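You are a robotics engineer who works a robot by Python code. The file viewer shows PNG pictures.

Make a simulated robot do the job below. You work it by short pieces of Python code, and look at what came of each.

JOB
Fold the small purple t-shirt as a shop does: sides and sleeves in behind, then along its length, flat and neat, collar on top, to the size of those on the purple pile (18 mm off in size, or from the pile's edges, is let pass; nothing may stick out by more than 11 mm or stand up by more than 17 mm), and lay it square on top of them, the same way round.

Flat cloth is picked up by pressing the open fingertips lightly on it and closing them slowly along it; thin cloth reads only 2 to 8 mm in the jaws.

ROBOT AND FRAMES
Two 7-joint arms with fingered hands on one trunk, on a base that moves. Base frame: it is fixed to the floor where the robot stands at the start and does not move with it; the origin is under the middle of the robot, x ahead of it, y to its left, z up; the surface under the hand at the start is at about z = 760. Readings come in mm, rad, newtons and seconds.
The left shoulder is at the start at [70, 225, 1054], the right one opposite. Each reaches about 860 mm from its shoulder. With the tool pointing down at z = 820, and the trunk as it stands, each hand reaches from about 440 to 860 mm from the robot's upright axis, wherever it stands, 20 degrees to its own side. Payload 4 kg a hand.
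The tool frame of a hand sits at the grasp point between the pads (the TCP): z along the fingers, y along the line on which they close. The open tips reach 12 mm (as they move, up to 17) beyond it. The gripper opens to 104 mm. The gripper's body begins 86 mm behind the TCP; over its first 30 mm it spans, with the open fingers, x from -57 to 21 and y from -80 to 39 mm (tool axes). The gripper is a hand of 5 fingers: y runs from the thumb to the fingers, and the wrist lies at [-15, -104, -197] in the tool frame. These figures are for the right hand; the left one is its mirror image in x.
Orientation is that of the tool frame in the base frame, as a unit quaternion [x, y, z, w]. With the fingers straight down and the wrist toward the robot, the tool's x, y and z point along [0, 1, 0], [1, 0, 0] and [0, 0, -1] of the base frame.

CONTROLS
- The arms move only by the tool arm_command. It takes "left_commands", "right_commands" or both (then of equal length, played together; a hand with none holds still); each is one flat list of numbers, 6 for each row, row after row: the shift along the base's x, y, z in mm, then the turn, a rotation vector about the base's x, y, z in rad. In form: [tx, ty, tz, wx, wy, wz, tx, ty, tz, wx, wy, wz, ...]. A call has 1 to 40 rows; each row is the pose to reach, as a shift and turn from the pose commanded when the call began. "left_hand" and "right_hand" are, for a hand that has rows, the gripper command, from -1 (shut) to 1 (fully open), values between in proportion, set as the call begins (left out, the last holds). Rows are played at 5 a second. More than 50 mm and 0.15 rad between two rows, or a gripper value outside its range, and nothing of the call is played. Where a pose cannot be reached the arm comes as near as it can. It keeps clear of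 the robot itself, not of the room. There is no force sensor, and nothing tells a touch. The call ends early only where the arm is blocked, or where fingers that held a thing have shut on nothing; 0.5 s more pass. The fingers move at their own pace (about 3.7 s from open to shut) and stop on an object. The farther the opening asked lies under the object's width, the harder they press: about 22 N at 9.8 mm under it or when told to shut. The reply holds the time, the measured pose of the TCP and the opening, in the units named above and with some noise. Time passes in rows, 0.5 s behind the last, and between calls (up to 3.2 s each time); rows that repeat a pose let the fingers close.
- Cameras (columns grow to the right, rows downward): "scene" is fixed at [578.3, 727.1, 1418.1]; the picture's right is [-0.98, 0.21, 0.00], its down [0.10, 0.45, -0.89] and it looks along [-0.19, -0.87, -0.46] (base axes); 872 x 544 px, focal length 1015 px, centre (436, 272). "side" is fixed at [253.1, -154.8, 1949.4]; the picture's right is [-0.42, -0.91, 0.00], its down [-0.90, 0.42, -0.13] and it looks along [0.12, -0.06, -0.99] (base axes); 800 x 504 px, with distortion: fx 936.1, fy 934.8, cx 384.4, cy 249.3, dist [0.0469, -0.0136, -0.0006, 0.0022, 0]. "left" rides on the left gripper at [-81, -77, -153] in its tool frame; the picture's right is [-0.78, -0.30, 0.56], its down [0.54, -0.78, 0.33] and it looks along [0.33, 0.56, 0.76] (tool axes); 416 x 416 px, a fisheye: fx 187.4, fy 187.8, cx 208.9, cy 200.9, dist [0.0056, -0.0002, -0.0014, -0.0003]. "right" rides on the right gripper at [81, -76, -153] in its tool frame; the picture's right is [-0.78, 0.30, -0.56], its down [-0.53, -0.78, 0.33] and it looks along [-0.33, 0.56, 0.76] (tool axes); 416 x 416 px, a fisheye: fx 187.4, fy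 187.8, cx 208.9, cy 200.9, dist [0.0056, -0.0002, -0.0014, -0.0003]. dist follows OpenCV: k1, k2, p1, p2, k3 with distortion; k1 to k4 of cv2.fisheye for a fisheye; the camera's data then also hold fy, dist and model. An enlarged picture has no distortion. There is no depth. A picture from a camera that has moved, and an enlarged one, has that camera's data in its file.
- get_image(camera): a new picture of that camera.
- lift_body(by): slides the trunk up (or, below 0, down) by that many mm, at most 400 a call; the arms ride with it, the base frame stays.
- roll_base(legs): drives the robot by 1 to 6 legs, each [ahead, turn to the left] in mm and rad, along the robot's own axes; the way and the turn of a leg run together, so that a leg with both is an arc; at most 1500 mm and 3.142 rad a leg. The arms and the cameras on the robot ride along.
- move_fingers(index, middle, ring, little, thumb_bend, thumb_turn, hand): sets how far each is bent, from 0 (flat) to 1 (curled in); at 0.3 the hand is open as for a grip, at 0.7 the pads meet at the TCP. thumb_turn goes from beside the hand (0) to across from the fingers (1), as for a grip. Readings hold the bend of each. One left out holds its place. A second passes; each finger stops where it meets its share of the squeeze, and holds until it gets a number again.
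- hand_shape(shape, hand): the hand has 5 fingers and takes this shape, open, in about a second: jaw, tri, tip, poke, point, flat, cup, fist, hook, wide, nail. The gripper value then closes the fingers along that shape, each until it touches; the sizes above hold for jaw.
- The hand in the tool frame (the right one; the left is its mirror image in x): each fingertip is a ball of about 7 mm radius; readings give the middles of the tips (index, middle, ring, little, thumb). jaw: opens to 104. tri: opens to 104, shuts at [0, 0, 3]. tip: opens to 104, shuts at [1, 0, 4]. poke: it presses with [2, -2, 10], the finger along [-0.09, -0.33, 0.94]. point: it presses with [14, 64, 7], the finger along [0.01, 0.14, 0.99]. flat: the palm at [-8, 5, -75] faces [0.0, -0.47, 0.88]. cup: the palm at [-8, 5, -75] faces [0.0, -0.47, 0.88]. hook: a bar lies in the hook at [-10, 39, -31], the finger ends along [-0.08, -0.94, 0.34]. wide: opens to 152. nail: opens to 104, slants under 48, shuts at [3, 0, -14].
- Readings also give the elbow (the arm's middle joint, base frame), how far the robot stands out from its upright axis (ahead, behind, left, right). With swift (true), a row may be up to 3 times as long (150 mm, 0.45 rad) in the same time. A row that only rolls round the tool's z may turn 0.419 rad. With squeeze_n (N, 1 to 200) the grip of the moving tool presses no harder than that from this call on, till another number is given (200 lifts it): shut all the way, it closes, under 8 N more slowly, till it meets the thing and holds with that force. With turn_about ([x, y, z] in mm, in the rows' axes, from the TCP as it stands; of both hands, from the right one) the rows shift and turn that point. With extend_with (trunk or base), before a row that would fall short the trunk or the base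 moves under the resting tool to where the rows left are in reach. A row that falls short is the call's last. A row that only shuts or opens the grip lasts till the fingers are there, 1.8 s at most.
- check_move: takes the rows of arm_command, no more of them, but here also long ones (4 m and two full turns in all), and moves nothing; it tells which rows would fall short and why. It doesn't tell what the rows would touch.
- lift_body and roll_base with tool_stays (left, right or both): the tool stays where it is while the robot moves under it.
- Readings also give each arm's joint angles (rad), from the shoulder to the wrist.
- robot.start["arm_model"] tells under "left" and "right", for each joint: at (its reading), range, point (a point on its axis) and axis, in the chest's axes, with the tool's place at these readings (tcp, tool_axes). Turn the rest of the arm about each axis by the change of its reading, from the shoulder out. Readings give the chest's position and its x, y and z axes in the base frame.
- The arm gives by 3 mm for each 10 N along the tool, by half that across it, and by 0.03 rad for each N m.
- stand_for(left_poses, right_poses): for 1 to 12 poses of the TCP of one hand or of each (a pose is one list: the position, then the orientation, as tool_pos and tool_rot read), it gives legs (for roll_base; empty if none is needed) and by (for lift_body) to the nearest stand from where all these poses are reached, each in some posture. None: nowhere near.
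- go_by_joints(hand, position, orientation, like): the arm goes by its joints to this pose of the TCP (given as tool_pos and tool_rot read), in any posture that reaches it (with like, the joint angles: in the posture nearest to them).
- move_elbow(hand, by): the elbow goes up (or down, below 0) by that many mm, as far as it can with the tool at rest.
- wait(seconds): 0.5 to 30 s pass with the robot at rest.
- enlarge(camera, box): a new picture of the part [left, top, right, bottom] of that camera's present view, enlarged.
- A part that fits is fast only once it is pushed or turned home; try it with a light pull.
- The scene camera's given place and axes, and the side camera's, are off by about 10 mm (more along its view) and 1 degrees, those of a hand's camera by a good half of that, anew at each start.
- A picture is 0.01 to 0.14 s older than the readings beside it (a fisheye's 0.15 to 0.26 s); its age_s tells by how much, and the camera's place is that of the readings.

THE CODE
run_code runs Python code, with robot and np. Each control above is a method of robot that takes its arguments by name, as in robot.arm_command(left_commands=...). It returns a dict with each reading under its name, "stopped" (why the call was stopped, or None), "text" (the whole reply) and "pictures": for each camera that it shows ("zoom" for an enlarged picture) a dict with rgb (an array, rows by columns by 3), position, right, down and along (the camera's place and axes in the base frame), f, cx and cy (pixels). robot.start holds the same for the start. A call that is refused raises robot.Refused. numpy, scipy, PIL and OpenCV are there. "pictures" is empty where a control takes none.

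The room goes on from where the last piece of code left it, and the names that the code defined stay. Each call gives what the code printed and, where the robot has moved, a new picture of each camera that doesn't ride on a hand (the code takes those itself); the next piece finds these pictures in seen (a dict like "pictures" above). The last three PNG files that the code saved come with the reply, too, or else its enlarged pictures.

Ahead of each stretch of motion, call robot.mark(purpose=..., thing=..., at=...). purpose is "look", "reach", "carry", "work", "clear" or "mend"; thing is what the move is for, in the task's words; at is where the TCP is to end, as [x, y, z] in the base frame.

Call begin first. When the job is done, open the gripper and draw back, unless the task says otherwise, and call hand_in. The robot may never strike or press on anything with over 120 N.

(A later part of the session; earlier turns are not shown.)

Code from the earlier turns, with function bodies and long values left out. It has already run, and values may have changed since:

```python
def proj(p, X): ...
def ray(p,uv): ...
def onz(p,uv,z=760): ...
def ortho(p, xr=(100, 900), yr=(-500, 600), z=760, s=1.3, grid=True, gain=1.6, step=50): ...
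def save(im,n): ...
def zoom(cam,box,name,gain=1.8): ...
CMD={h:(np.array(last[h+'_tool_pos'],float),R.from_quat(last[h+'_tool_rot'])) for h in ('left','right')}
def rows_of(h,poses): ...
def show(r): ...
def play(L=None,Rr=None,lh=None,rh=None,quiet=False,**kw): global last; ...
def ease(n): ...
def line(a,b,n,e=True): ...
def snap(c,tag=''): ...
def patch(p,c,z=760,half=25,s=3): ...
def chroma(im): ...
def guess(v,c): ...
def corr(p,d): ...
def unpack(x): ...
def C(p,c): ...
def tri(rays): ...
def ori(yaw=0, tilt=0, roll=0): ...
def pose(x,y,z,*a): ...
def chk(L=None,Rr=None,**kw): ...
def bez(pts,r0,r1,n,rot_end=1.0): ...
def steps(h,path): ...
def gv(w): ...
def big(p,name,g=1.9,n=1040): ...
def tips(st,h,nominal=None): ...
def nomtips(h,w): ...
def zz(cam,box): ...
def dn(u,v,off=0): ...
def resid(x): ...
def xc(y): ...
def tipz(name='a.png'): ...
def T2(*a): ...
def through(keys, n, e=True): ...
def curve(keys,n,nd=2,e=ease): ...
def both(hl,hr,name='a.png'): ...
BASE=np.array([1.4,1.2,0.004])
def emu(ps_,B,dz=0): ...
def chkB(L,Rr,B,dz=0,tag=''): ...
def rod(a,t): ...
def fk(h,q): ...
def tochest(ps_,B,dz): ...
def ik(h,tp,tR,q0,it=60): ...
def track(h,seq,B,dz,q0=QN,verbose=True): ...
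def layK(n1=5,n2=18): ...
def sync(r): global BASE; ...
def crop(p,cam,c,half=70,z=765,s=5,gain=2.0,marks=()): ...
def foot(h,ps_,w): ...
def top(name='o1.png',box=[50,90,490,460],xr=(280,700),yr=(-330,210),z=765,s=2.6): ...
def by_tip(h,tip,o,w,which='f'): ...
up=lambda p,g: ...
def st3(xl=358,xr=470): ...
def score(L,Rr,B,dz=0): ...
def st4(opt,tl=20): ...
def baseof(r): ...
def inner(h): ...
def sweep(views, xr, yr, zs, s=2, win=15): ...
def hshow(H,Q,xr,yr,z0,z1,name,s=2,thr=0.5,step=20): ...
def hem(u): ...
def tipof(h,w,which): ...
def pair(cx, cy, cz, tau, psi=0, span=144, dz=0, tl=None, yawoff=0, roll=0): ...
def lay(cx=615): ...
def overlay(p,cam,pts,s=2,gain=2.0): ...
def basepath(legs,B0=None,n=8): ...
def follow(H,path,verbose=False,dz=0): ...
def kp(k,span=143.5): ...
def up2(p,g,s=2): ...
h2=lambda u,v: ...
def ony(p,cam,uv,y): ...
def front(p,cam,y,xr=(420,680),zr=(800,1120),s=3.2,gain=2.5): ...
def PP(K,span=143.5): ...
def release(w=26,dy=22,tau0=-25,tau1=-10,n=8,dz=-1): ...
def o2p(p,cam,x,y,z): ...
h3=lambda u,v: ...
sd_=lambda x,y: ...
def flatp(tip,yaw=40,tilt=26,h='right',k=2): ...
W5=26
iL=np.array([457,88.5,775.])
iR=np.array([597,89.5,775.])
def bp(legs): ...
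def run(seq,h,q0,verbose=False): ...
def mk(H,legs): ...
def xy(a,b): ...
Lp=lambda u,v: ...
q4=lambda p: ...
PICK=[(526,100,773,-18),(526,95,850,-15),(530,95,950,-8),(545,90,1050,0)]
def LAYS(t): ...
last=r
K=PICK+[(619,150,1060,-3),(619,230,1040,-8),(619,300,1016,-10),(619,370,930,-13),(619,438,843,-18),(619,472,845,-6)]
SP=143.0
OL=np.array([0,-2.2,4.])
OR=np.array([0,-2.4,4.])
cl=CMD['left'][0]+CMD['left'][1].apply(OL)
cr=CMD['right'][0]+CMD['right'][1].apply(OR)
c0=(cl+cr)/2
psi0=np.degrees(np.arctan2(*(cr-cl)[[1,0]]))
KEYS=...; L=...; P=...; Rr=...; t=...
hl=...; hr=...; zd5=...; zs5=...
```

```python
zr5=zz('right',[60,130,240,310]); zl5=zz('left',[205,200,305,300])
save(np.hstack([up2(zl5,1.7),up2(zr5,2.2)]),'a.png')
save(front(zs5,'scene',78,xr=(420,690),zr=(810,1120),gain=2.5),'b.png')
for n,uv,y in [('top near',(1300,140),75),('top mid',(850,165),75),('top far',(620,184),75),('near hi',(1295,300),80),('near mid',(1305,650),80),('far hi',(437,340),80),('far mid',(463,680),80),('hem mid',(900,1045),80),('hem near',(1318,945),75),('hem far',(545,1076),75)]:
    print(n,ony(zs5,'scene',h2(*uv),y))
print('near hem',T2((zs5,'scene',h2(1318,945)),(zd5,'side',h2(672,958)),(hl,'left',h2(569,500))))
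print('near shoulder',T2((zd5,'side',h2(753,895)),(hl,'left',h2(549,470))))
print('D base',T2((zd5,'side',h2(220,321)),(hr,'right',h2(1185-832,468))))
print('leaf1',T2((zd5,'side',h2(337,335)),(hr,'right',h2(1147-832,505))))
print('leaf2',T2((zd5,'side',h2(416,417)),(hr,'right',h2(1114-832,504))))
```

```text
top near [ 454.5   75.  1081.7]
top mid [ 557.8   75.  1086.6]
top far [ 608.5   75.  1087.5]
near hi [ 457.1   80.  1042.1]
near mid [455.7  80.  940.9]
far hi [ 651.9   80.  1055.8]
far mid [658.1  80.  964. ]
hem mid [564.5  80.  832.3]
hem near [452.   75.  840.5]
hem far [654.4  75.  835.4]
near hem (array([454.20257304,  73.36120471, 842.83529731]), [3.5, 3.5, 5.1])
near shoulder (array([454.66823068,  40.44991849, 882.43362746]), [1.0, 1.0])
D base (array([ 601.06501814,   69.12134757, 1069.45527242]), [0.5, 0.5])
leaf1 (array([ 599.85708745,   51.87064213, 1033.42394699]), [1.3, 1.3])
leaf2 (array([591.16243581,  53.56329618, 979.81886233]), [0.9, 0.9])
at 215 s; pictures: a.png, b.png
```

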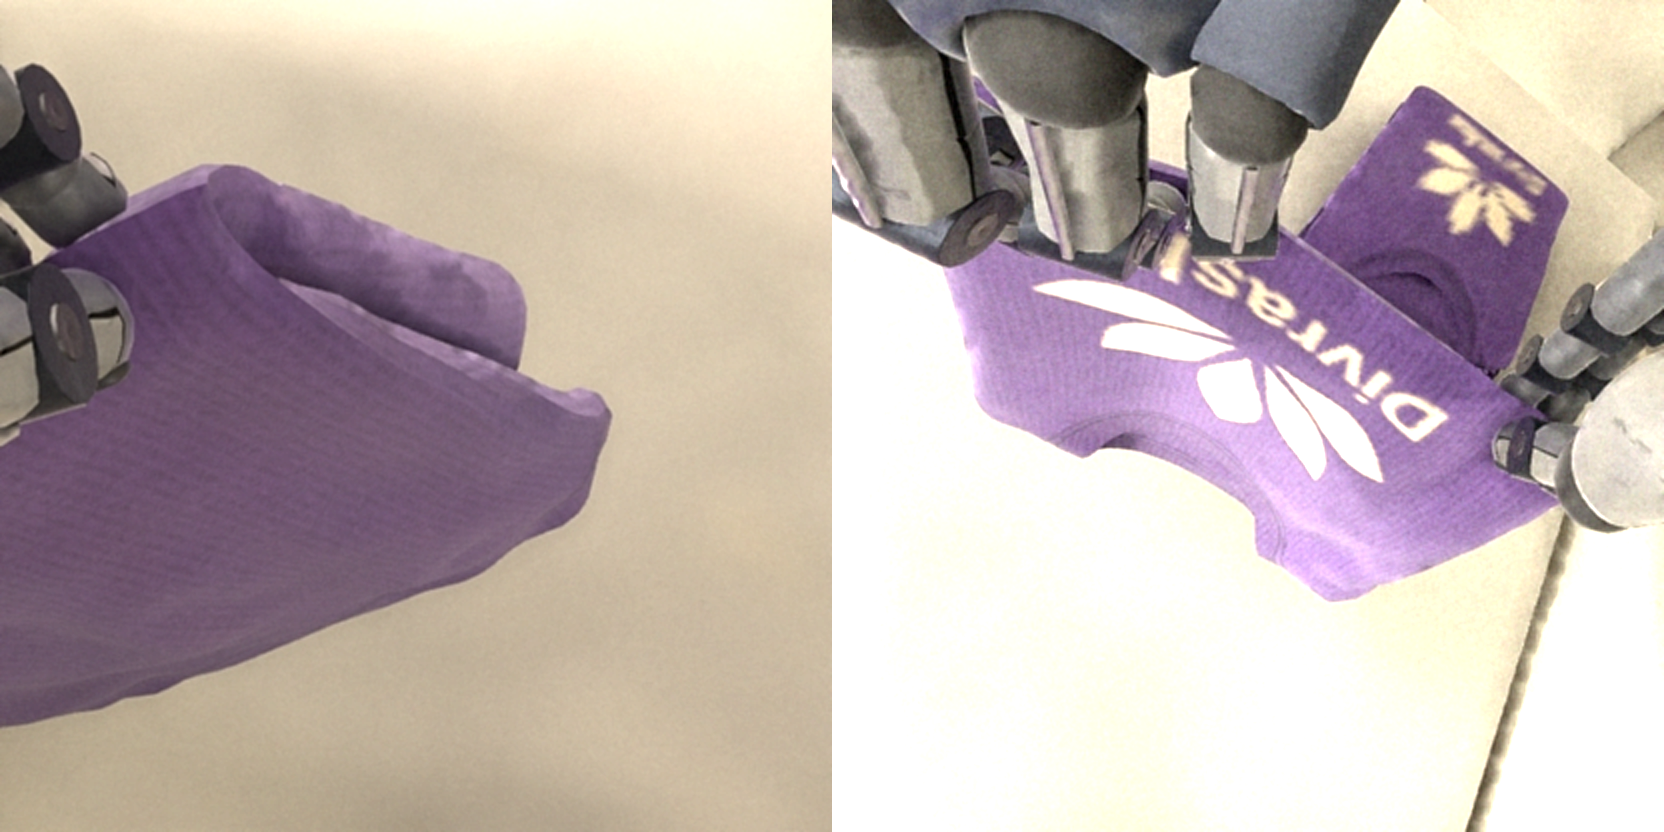

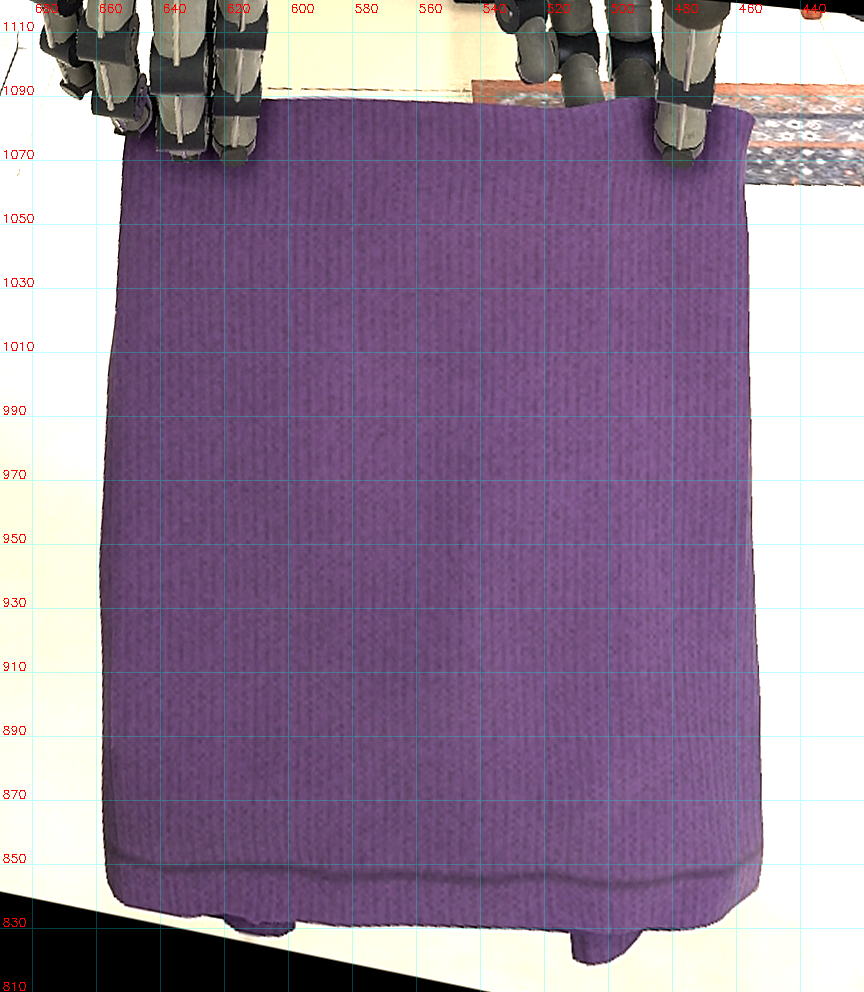

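```python
print('near tip',T2((zd5,'side',h2(697,748)),(zr5,'right',h2(1085-832,456))),T2((zs5,'scene',h2(1108,1043)),(zd5,'side',h2(697,748)),(zr5,'right',h2(1085-832,456))))
print('far tip',T2((zd5,'side',h2(611,441)),(zr5,'right',h2(1258-832,552))),T2((zs5,'scene',h2(768,1070)),(zd5,'side',h2(611,441)),(zr5,'right',h2(1258-832,552))))
print('near shoulder',T2((zd5,'side',h2(754,895)),(zr5,'right',h2(980-832,405))),T2((zd5,'side',h2(754,895)),(zl5,'left',h2(520,285))))
print('far shoulder',T2((zd5,'side',h2(562,288)),(zr5,'right',h2(1330-832,599))))
print('near hem',T2((zs5,'scene',h2(1318,945)),(zl5,'left',h2(605,405))),T2((zd5,'side',h2(665,925)),(zl5,'left',h2(585,390))))
print('near hem2',T2((zs5,'scene',h2(1272,985)),(zl5,'left',h2(580,512))))
print('D base',T2((zd5,'side',h2(220,321)),(zr5,'right',h2(1447-832,417))))
print('leaf1',T2((zd5,'side',h2(337,335)),(zr5,'right',h2(1381-832,481))))
print('leaf2',T2((zd5,'side',h2(416,417)),(zr5,'right',h2(1315-832,479))))
print('leaf4',T2((zd5,'side',h2(515,748)),(zr5,'right',h2(1102-832,346))))
print('leaf5',T2((zd5,'side',h2(505,780)),(zr5,'right',h2(1032-832,291))))
save(np.hstack([ortho(C(hl,'left'),xr=(470,770),yr=(170,500),z=815,s=2.6,gain=1.6,step=20),ortho(C(zr5,'right'),xr=(470,770),yr=(170,500),z=815,s=2.6,gain=2.0,step=20)]),'b.png')
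```

```text
near tip (array([504.57739513,  39.95085239, 869.62718252]), [0.9, 0.9]) (array([508.20857323,  50.98393904, 802.09277434]), [4.9, 11.8, 11.4])
far tip (array([602.34562642,  30.44289579, 859.04499359]), [0.0, 0.0]) (array([610.46200571,  38.96421137, 799.31920803]), [11.7, 10.5, 3.7])
near shoulder (array([457.19731338,  41.19104896, 874.21560511]), [0.4, 0.4]) (array([458.74071299,  44.71936071, 857.55493198]), [1.6, 1.6])
far shoulder (array([643.80388624,  21.64151785, 882.00121122]), [0.8, 0.8])
near hem (array([454.09608172,  80.26908874, 845.59117004]), [1.0, 1.0]) (array([461.27269493,  74.0499711 , 847.13767229]), [3.8, 3.8])
near hem2 (array([471.40387534, 102.53973813, 854.55658999]), [1.7, 1.7])
D base (array([ 603.97617617,   70.92897612, 1062.9289484 ]), [0.2, 0.2])
leaf1 (array([ 604.3829712 ,   54.57573644, 1021.48417261]), [1.3, 1.3])
leaf2 (array([588.18698836,  51.78000595, 988.35169492]), [0.9, 0.9])
leaf4 (array([497.96259287,  62.89105065, 981.7878701 ]), [0.9, 0.9])
leaf5 (array([ 481.05305696,   58.64698553, 1022.87739377]), [1.3, 1.3])
at 215 s; pictures: b.png
```

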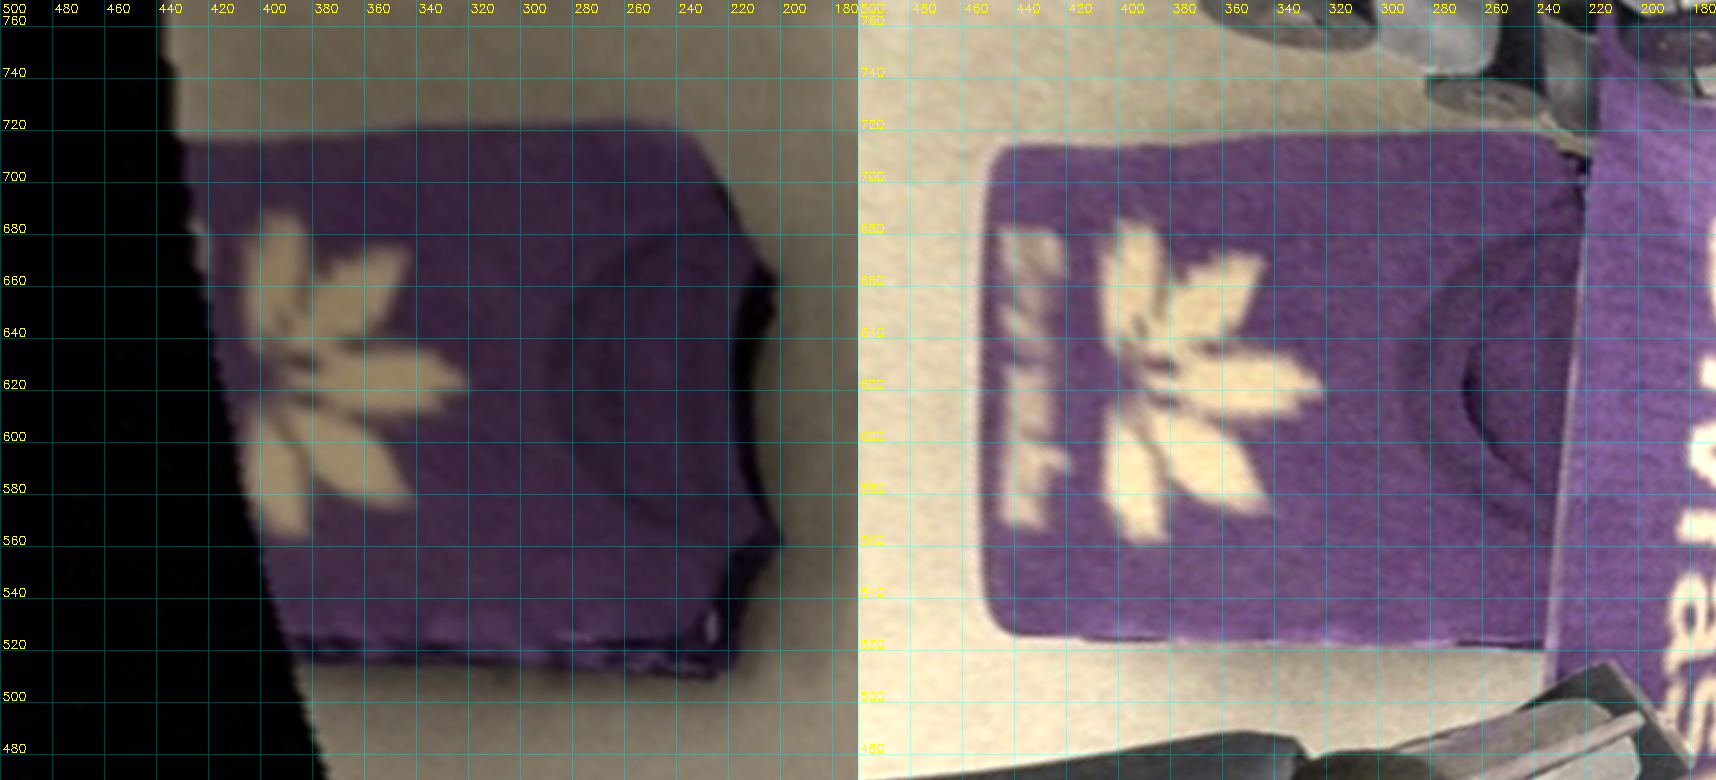

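```python
CXP=618
A=curve([(550,75,1082,0),(585,115,1058,-1),(612,160,1038,-3),(CXP,200,1032,-5),(CXP,272,1030,-9)],16,nd=3)
B_=curve([(CXP,272,1030,-9),(CXP,290,1025,-10),(CXP,394,918,-14),(CXP,423,873,-16),(CXP,432,842,-18)],16,nd=3)
L,Rr=PP(np.vstack([A,B_]),SP); print(steps('left',L),steps('right',Rr)); t=chk(L,Rr)
if t.startswith('every'):
    L,Rr=PP(A,SP); r=play(L,Rr)
    for h in('left','right'): print(r[h+'_fingertips'])
    hl=snap('left','pl1'); hr=snap('right','pl1'); both(hl,hr,'b.png')
    zl6=zz('left',[205,200,305,300]); zr6=zz('right',[70,170,230,330]); save(np.hstack([up2(zl6,1.9),up2(zr6,2.4)]),'a.png')
    zd6=zz('side',[0,170,110,340]); save(up2(zd6,2.6),'c.png')
```

```text
(np.float64(21.5), 0.016) (np.float64(21.6), 0.016)
every row is in reach
left fingertips at the last pose, as now bent (base frame): [[539.0, 424.0, 844.0], [556.0, 424.0, 845.0], [574.0, 430.0, 847.0], [589.0, 433.0, 859.0], [546.0, 440.0, 840.0]]
right fingertips at the last pose, as now bent (base frame): [[684.0, 440.0, 839.0], [699.0, 440.0, 839.0], [717.0, 435.0, 845.0], [732.0, 440.0, 857.0], [690.0, 424.0, 845.0]]
left pos [ 546.6  270.4 1034.3] err [ 0.1 -0.1  0. ] [-0.001  0.004 -0.   ] w 0.0 q [1.82, -0.024, -1.477, 0.904, 2.466, -1.491, -1.175] elb [270.0, 487.0, 1137.0]
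right pos [ 689.1  274.6 1033.6] err [-0.4 -0.4  0. ] [ 0.005 -0.002 -0.002] w 0.0 q [1.754, 0.696, -1.272, 1.248, 1.751, -1.545, -0.339] elb [581.0, -52.0, 1108.0]
stopped None clock 218.2 chest [68.3, 100.3, 1058.9]
[[-7.1, 6.2, 5.1], [10.0, 5.6, 4.2], [28.1, 1.1, -0.2], [43.1, 1.9, -12.1], [-0.2, -9.8, 3.5]]
[[5.6, 5.8, 4.5], [-9.9, 5.2, 5.1], [-27.6, 0.2, 1.5], [-43.0, 1.1, -12.2], [-2.0, -10.3, 4.4]]
at 221 s; pictures: scene, side, b.png, a.png, c.png
```

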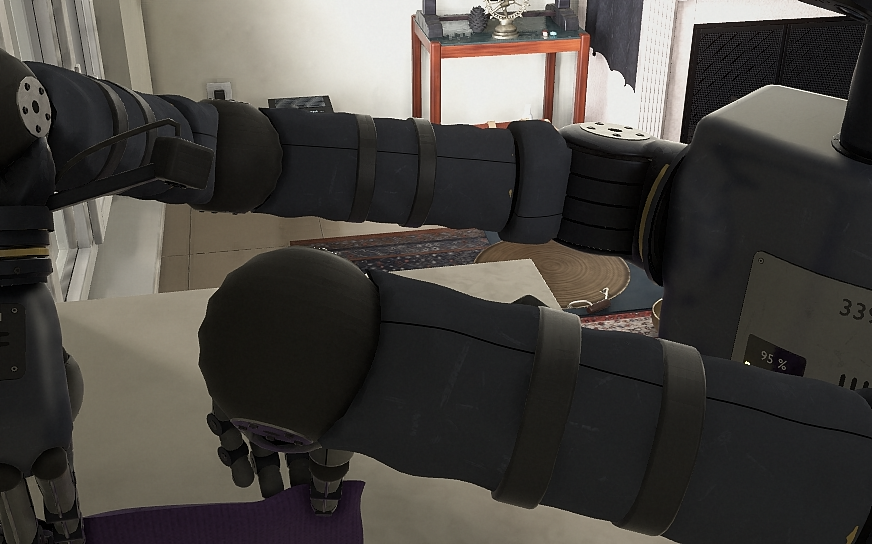

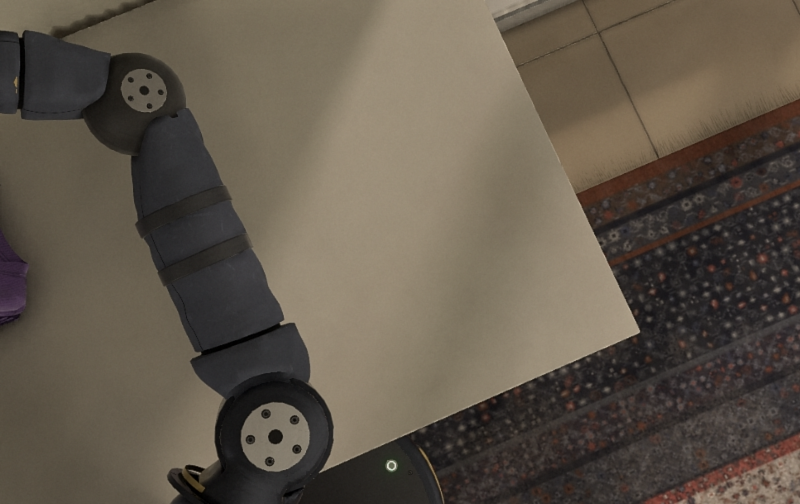

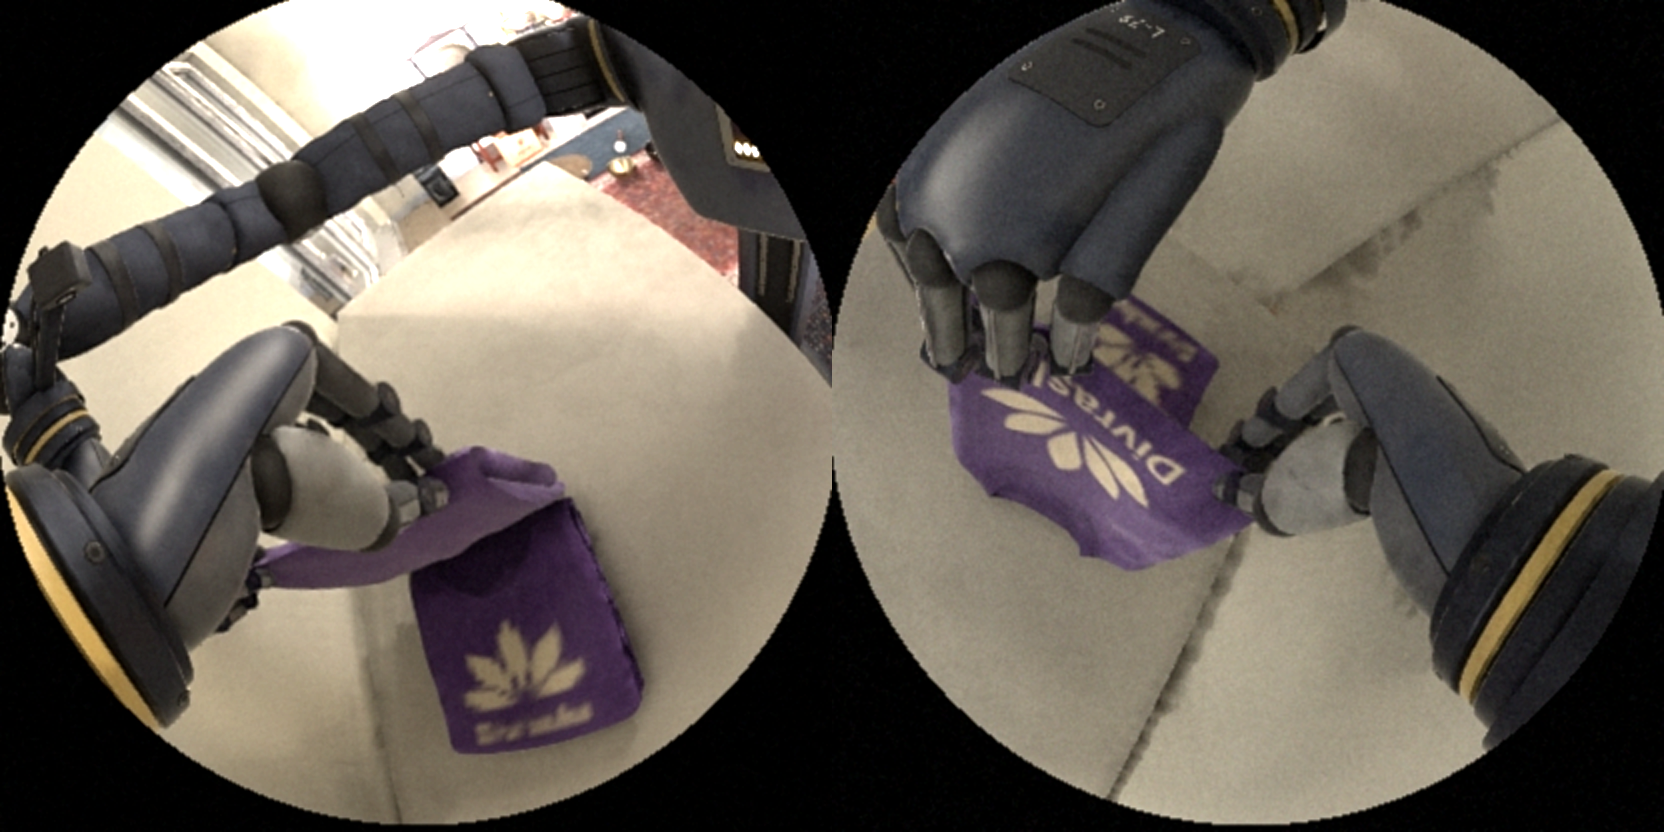

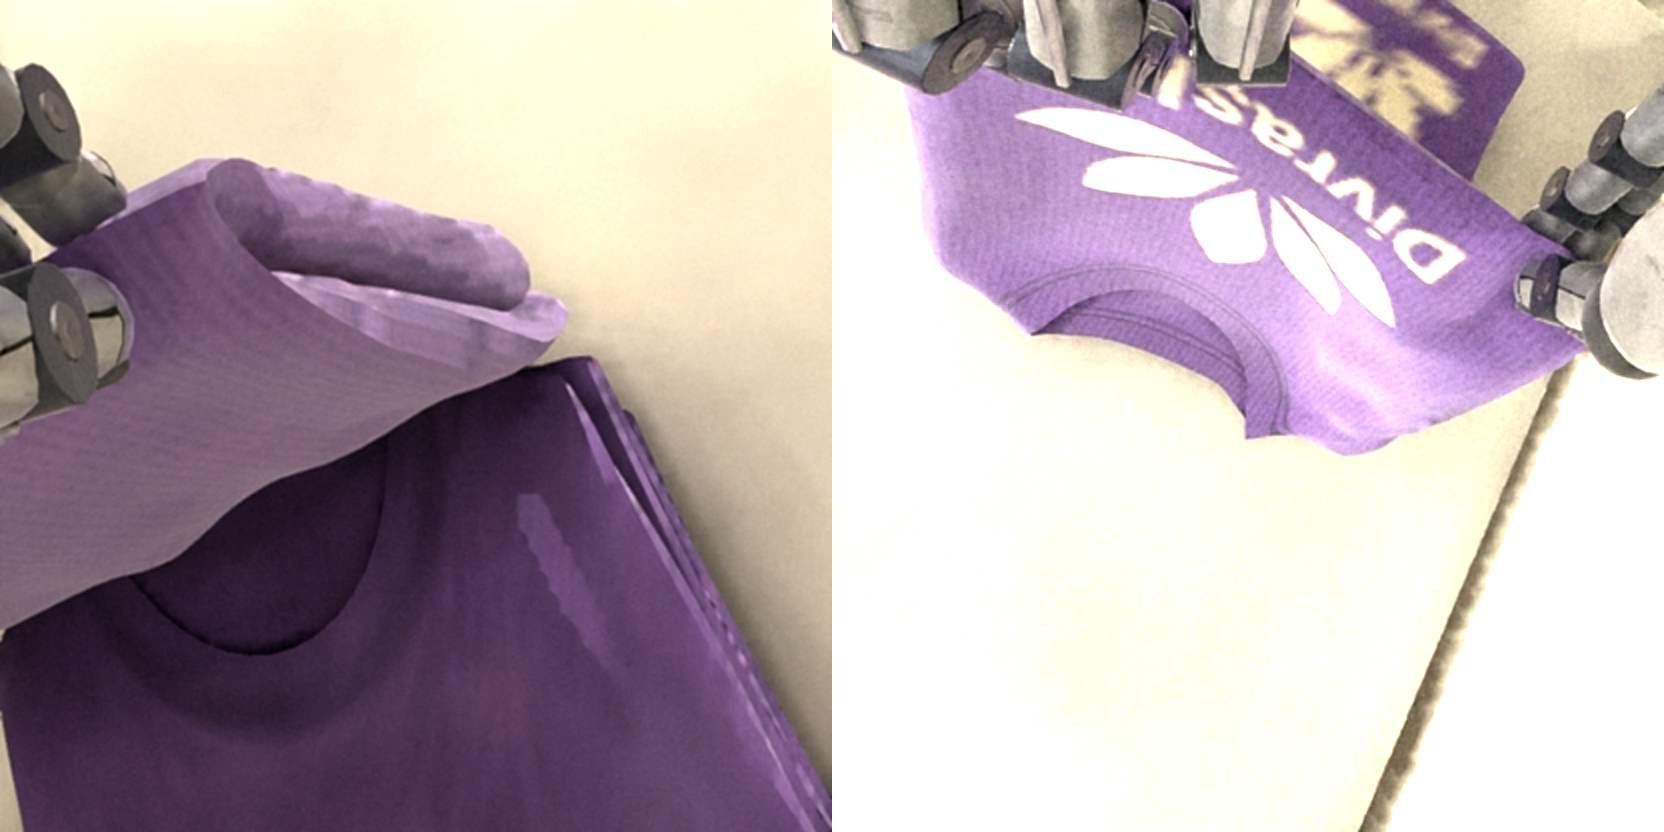

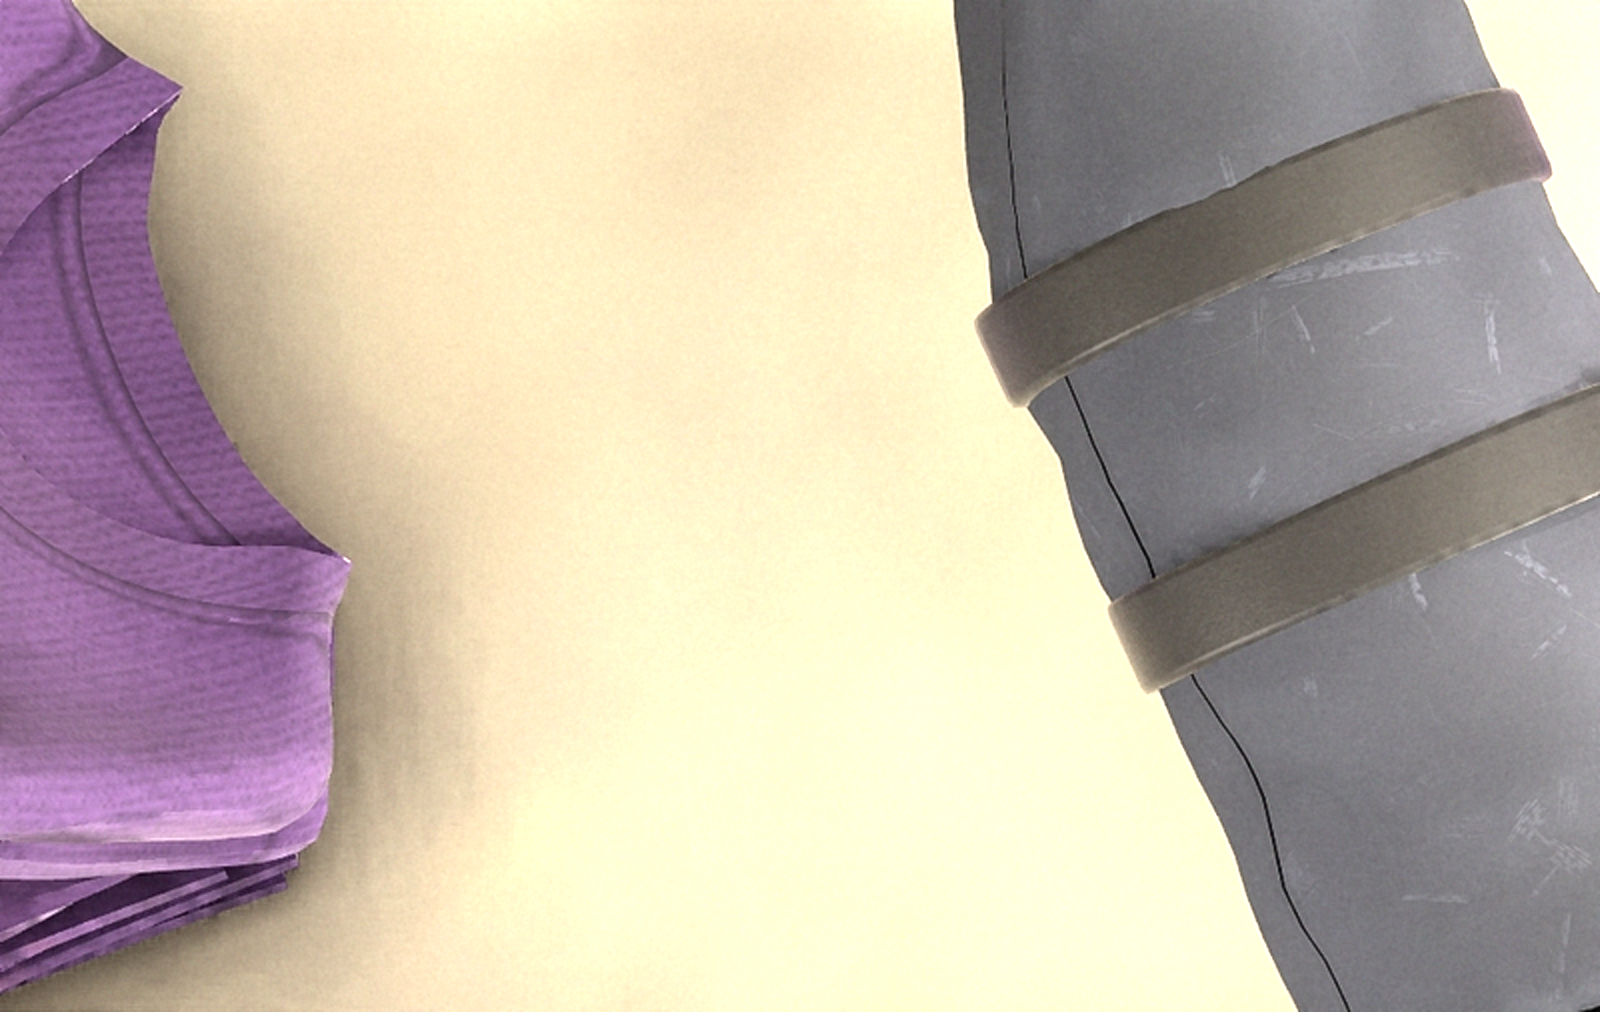

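```python
print('near tip',T2((zd6,'side',h2(350,562)),(zr6,'right',h2(1030-832,334))))
print('far tip',T2((zd6,'side',h2(181,89)),(zr6,'right',h2(1246-832,438))))
print('near shoulder',T2((zd6,'side',h2(322,795)),(zl6,'left',h2(520,255))),T2((zd6,'side',h2(322,795)),(zr6,'right',h2(940-832,265))))
print('near hem',T2((zd6,'side',h2(318,843)),(zl6,'left',h2(566,312))))
print('pile hem',T2((zd6,'side',h2(226,877)),(zl6,'left',h2(594,358))))
print('leaf3',onz(C(zr6,'right'),h2(1225-832,262),930))
print(C(zl6,'left')['position'],C(zr6,'right')['position'])
save(np.hstack([ortho(C(zd6,'side'),xr=(490,730),yr=(170,290),z=815,s=4,gain=2.2,step=20),ortho(C(zl6,'left'),xr=(490,730),yr=(170,290),z=815,s=4,gain=1.8,step=20),ortho(C(zr6,'right'),xr=(490,730),yr=(170,290),z=815,s=4,gain=2.0,step=20)]),'a.png')
```

```text
near tip (array([565.69988365, 182.78315216, 811.99229909]), [0.2, 0.2])
far tip (array([672.24946301, 176.44535842, 816.83490968]), [0.6, 0.6])
near shoulder (array([520.1872123 , 203.54469556, 820.10761035]), [0.9, 0.9]) (array([521.72954187, 198.21160623, 827.11876568]), [3.8, 3.8])
near hem (array([518.05074034, 214.80890058, 798.04185803]), [0.7, 0.7])
pile hem (array([517.07499718, 232.22580523, 805.88530768]), [0.1, 0.1])
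leaf3 [616.00494942 238.32867195 930.        ]
[ 471.93820603  362.21894935 1166.79179289] [ 611.30969076  221.36841619 1201.84040367]
at 221 s; pictures: a.png
```

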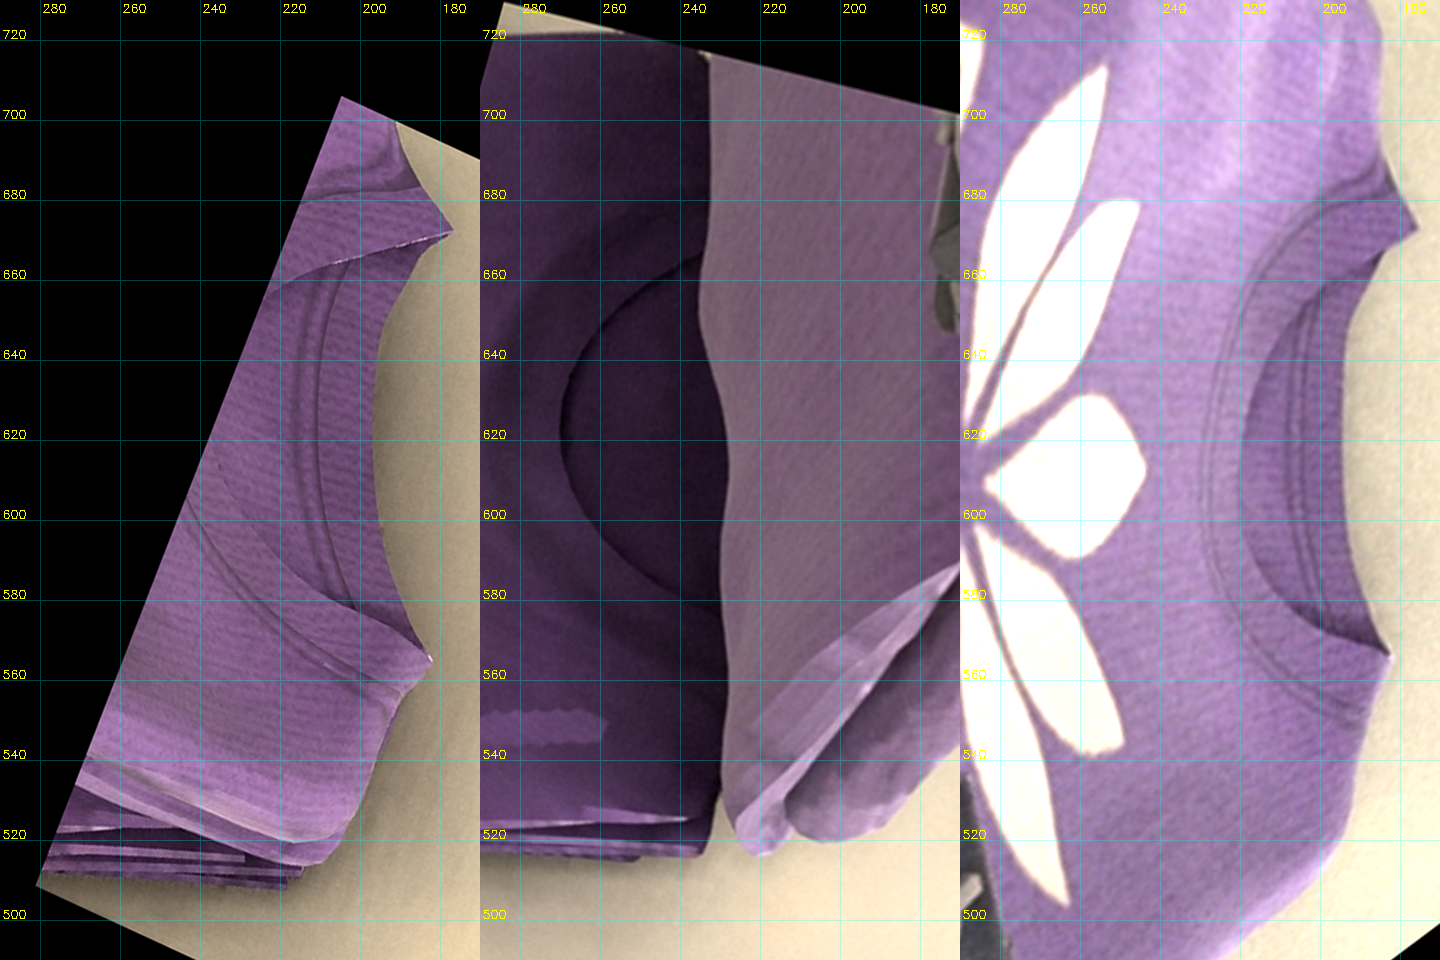

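```python
A=curve([(CXP,272,1030,-9),(CXP,304,1030,-10)],4,nd=3)
L,Rr=PP(A,SP); r=play(L,Rr)
zl6=zz('left',[205,190,305,290]); zr6=zz('right',[70,190,230,350]); save(np.hstack([up2(zl6,1.9),up2(zr6,2.4)]),'a.png')
zd6=zz('side',[0,200,80,330]); save(up2(zd6,2.6),'c.png')
save(np.hstack([ortho(C(zd6,'side'),xr=(490,730),yr=(170,290),z=820,s=4,gain=2.2,step=20),ortho(C(zl6,'left'),xr=(490,730),yr=(170,290),z=820,s=4,gain=1.8,step=20),ortho(C(zr6,'right'),xr=(490,730),yr=(170,290),z=820,s=4,gain=2.0,step=20)]),'b.png')
```

```text
left pos [ 545.8  303.1 1034.3] err [-0.7  0.6 -0. ] [-0.002 -0.    -0.   ] w 0.0 q [1.799, 0.016, -1.456, 0.871, 2.457, -1.546, -1.222] elb [265.0, 499.1, 1131.0]
right pos [ 688.7  307.2 1033.8] err [-0.8  0.1  0.3] [ 0.004 -0.004  0.   ] w 0.0 q [1.763, 0.59, -1.283, 1.143, 1.723, -1.548, -0.346] elb [580.0, -17.0, 1114.0]
stopped None clock 223.3 chest [68.2, 100.6, 1058.9]
at 225 s; pictures: scene, side, a.png, c.png, b.png
```

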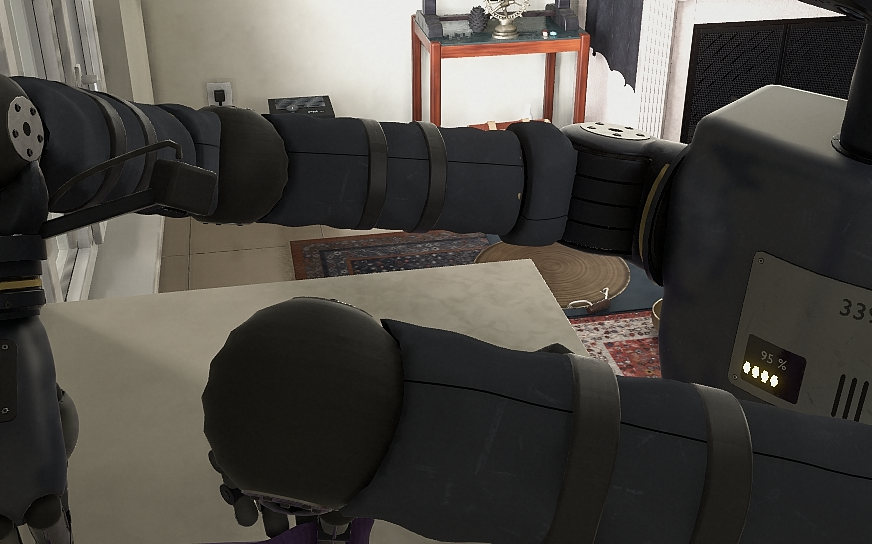

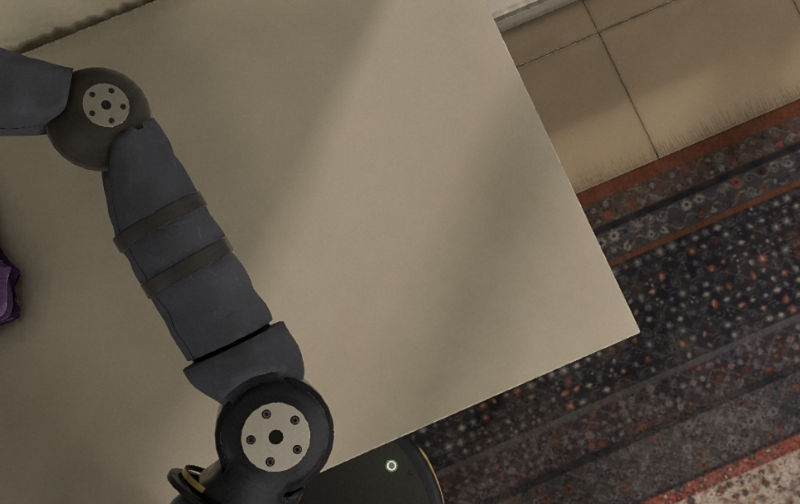

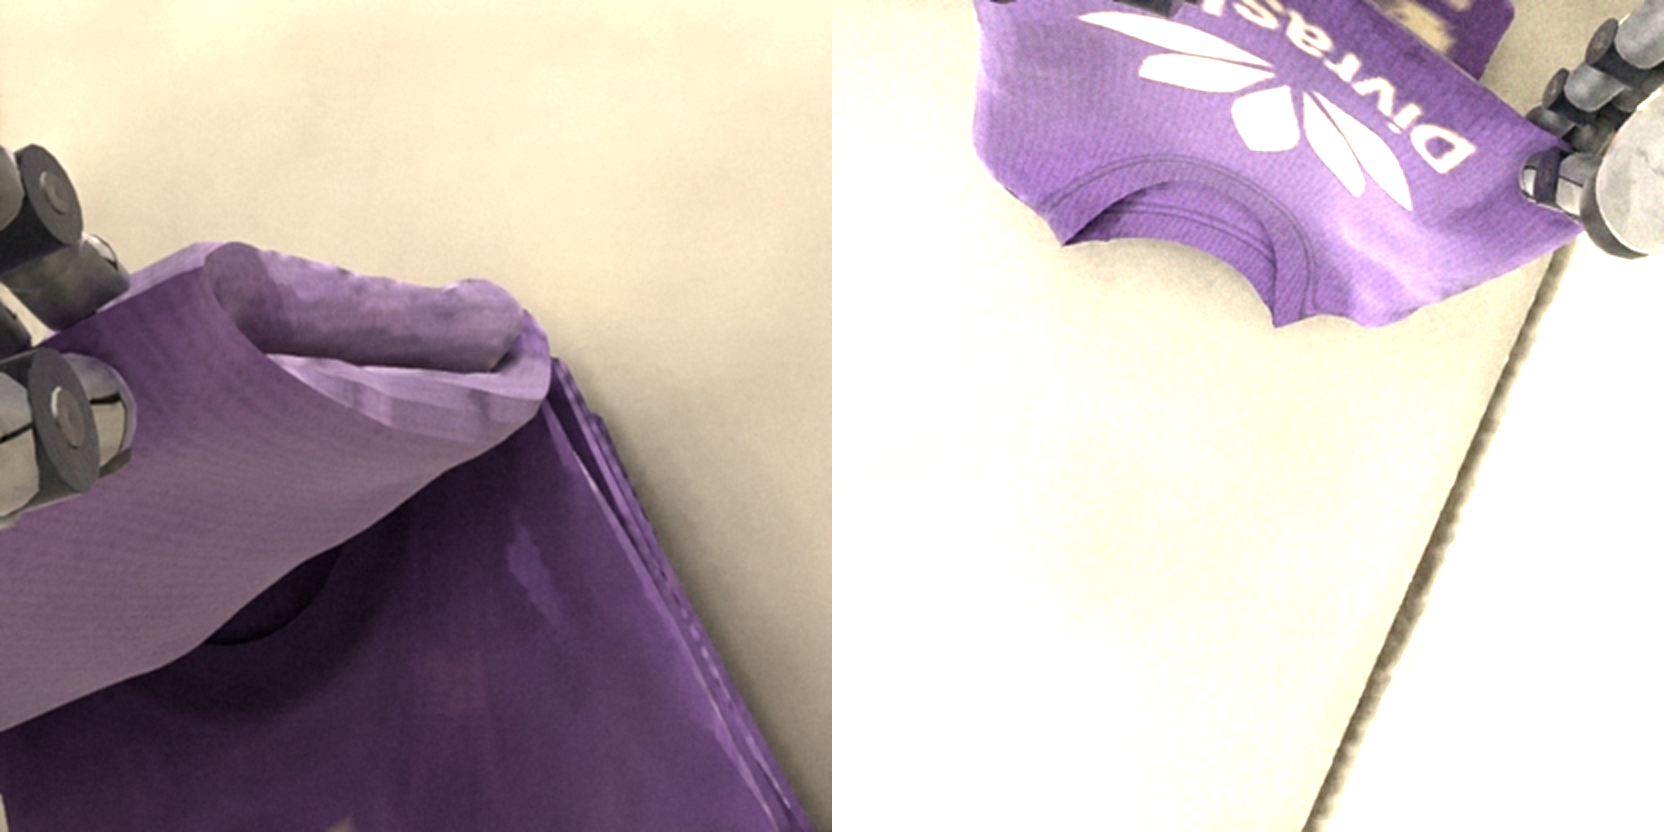

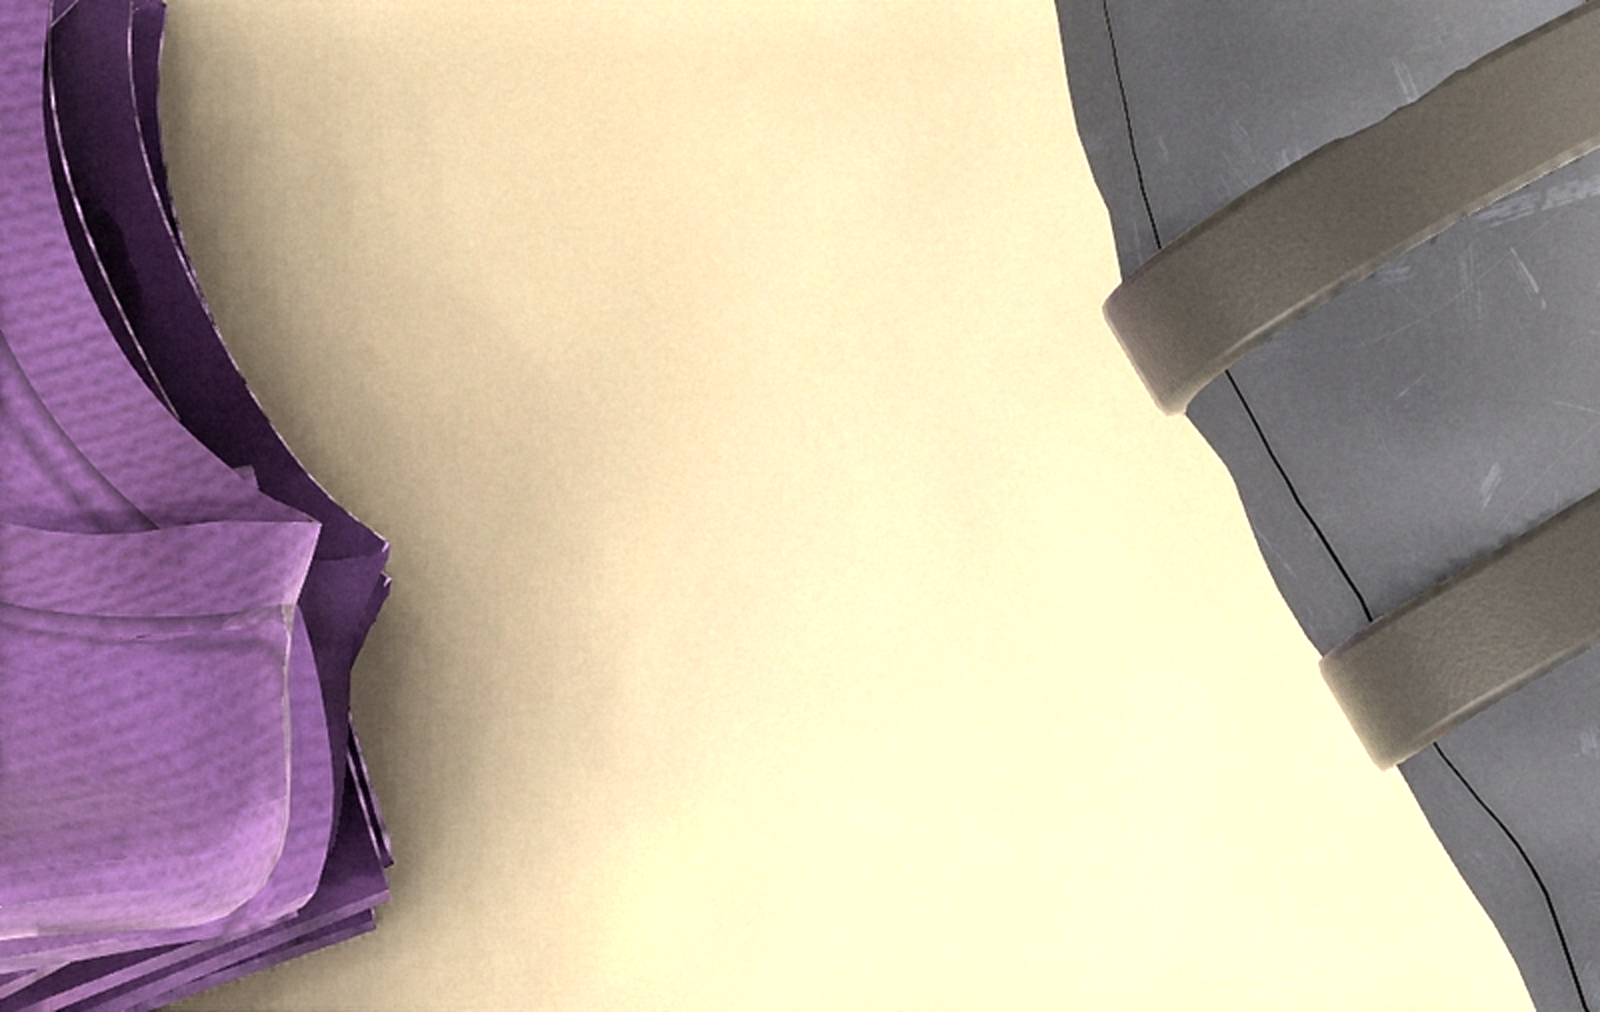

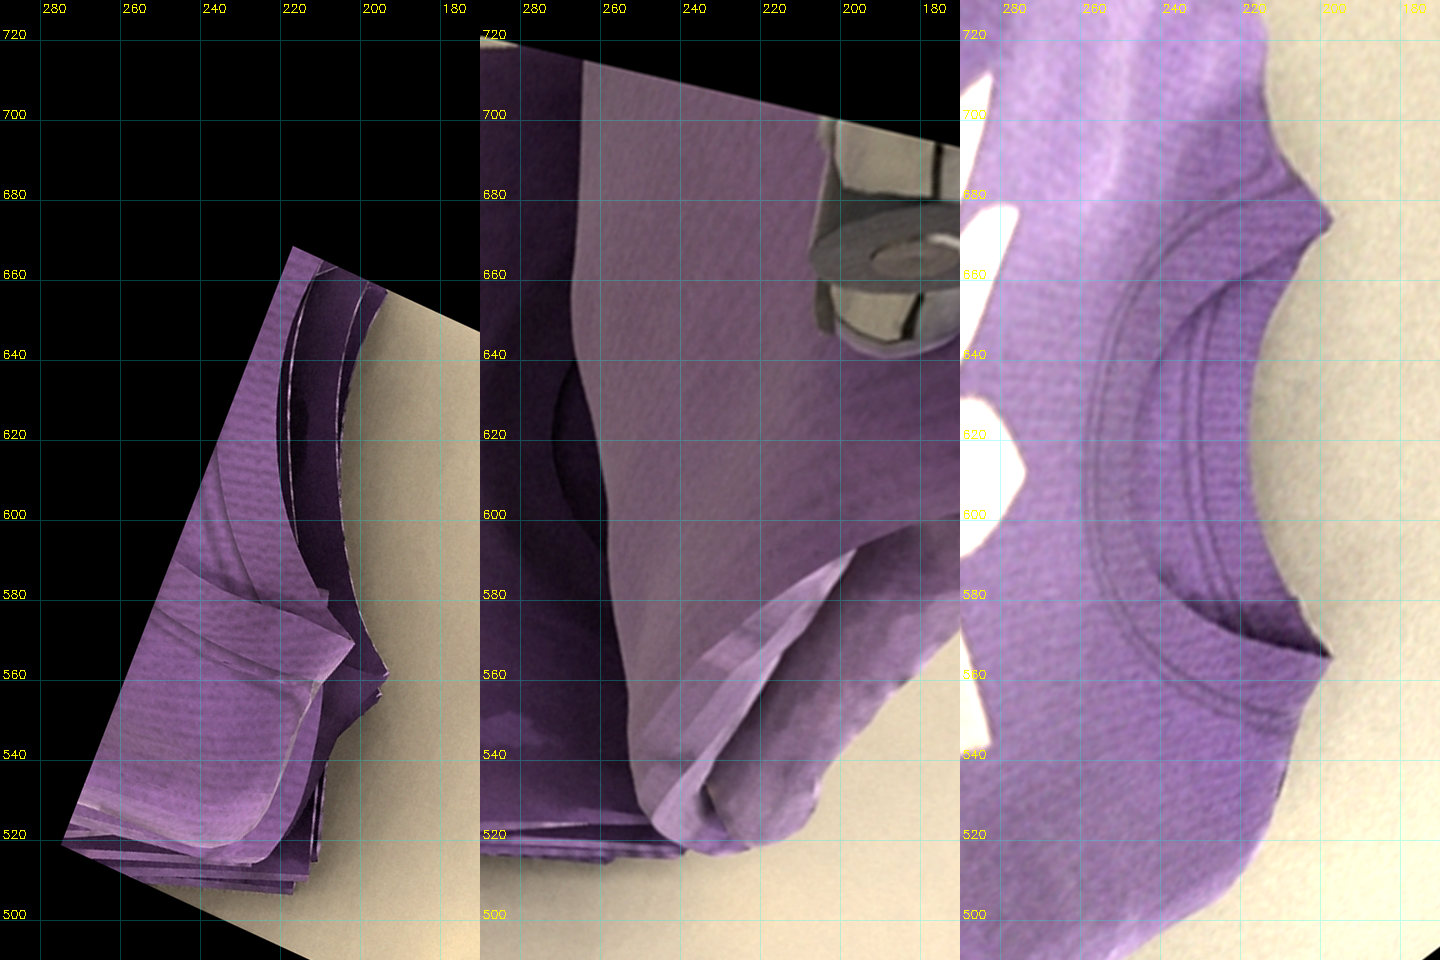

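```python
print('near tip',T2((zd6,'side',h2(320,523)),(zr6,'right',h2(1062-832,245))))
print('near hem',T2((zd6,'side',h2(318,893)),(zl6,'left',h2(526,311))))
print('near hem edge pt',T2((zd6,'side',h2(295,915)),(zl6,'left',h2(545,335))))
print('near shoulder',T2((zd6,'side',h2(272,872)),(zl6,'left',h2(487,281))),T2((zd6,'side',h2(285,800)),(zr6,'right',h2(1000-832,182))))
print('flap corner',T2((zd6,'side',h2(252,467)),(zr6,'right',h2(1108-832,240))))
print('far tip',onz(C(zr6,'right'),h2(1276-832,327),828))
print('pile hem',T2((zd6,'side',h2(262,932)),(zl6,'left',h2(560,360))))
zd7=zz('side',[0,255,50,325]); save(up2(zd7,2.6),'c.png'); zl7=zz('left',[245,215,290,260]); save(up2(zl7,2.2,3),'a.png')
```

```text
near tip (array([566.65853342, 198.64877893, 829.27262128]), [0.1, 0.1])
near hem (array([516.62429853, 223.31689106, 819.2899198 ]), [1.1, 1.1])
near hem edge pt (array([516.02031336, 229.53314036, 814.22429465]), [1.1, 1.1])
near shoulder (array([518.26715115, 221.49501005, 840.57472694]), [1.8, 1.8]) (array([529.04143672, 215.68464017, 834.87847454]), [2.5, 2.5])
flap corner (array([580.97751711, 206.77271762, 823.71085003]), [0.0, 0.0])
far tip [674.14536801 198.43580532 828.        ]
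pile hem (array([516.29900339, 236.28769558, 811.06057393]), [0.9, 0.9])
at 227 s; pictures: c.png, a.png
```

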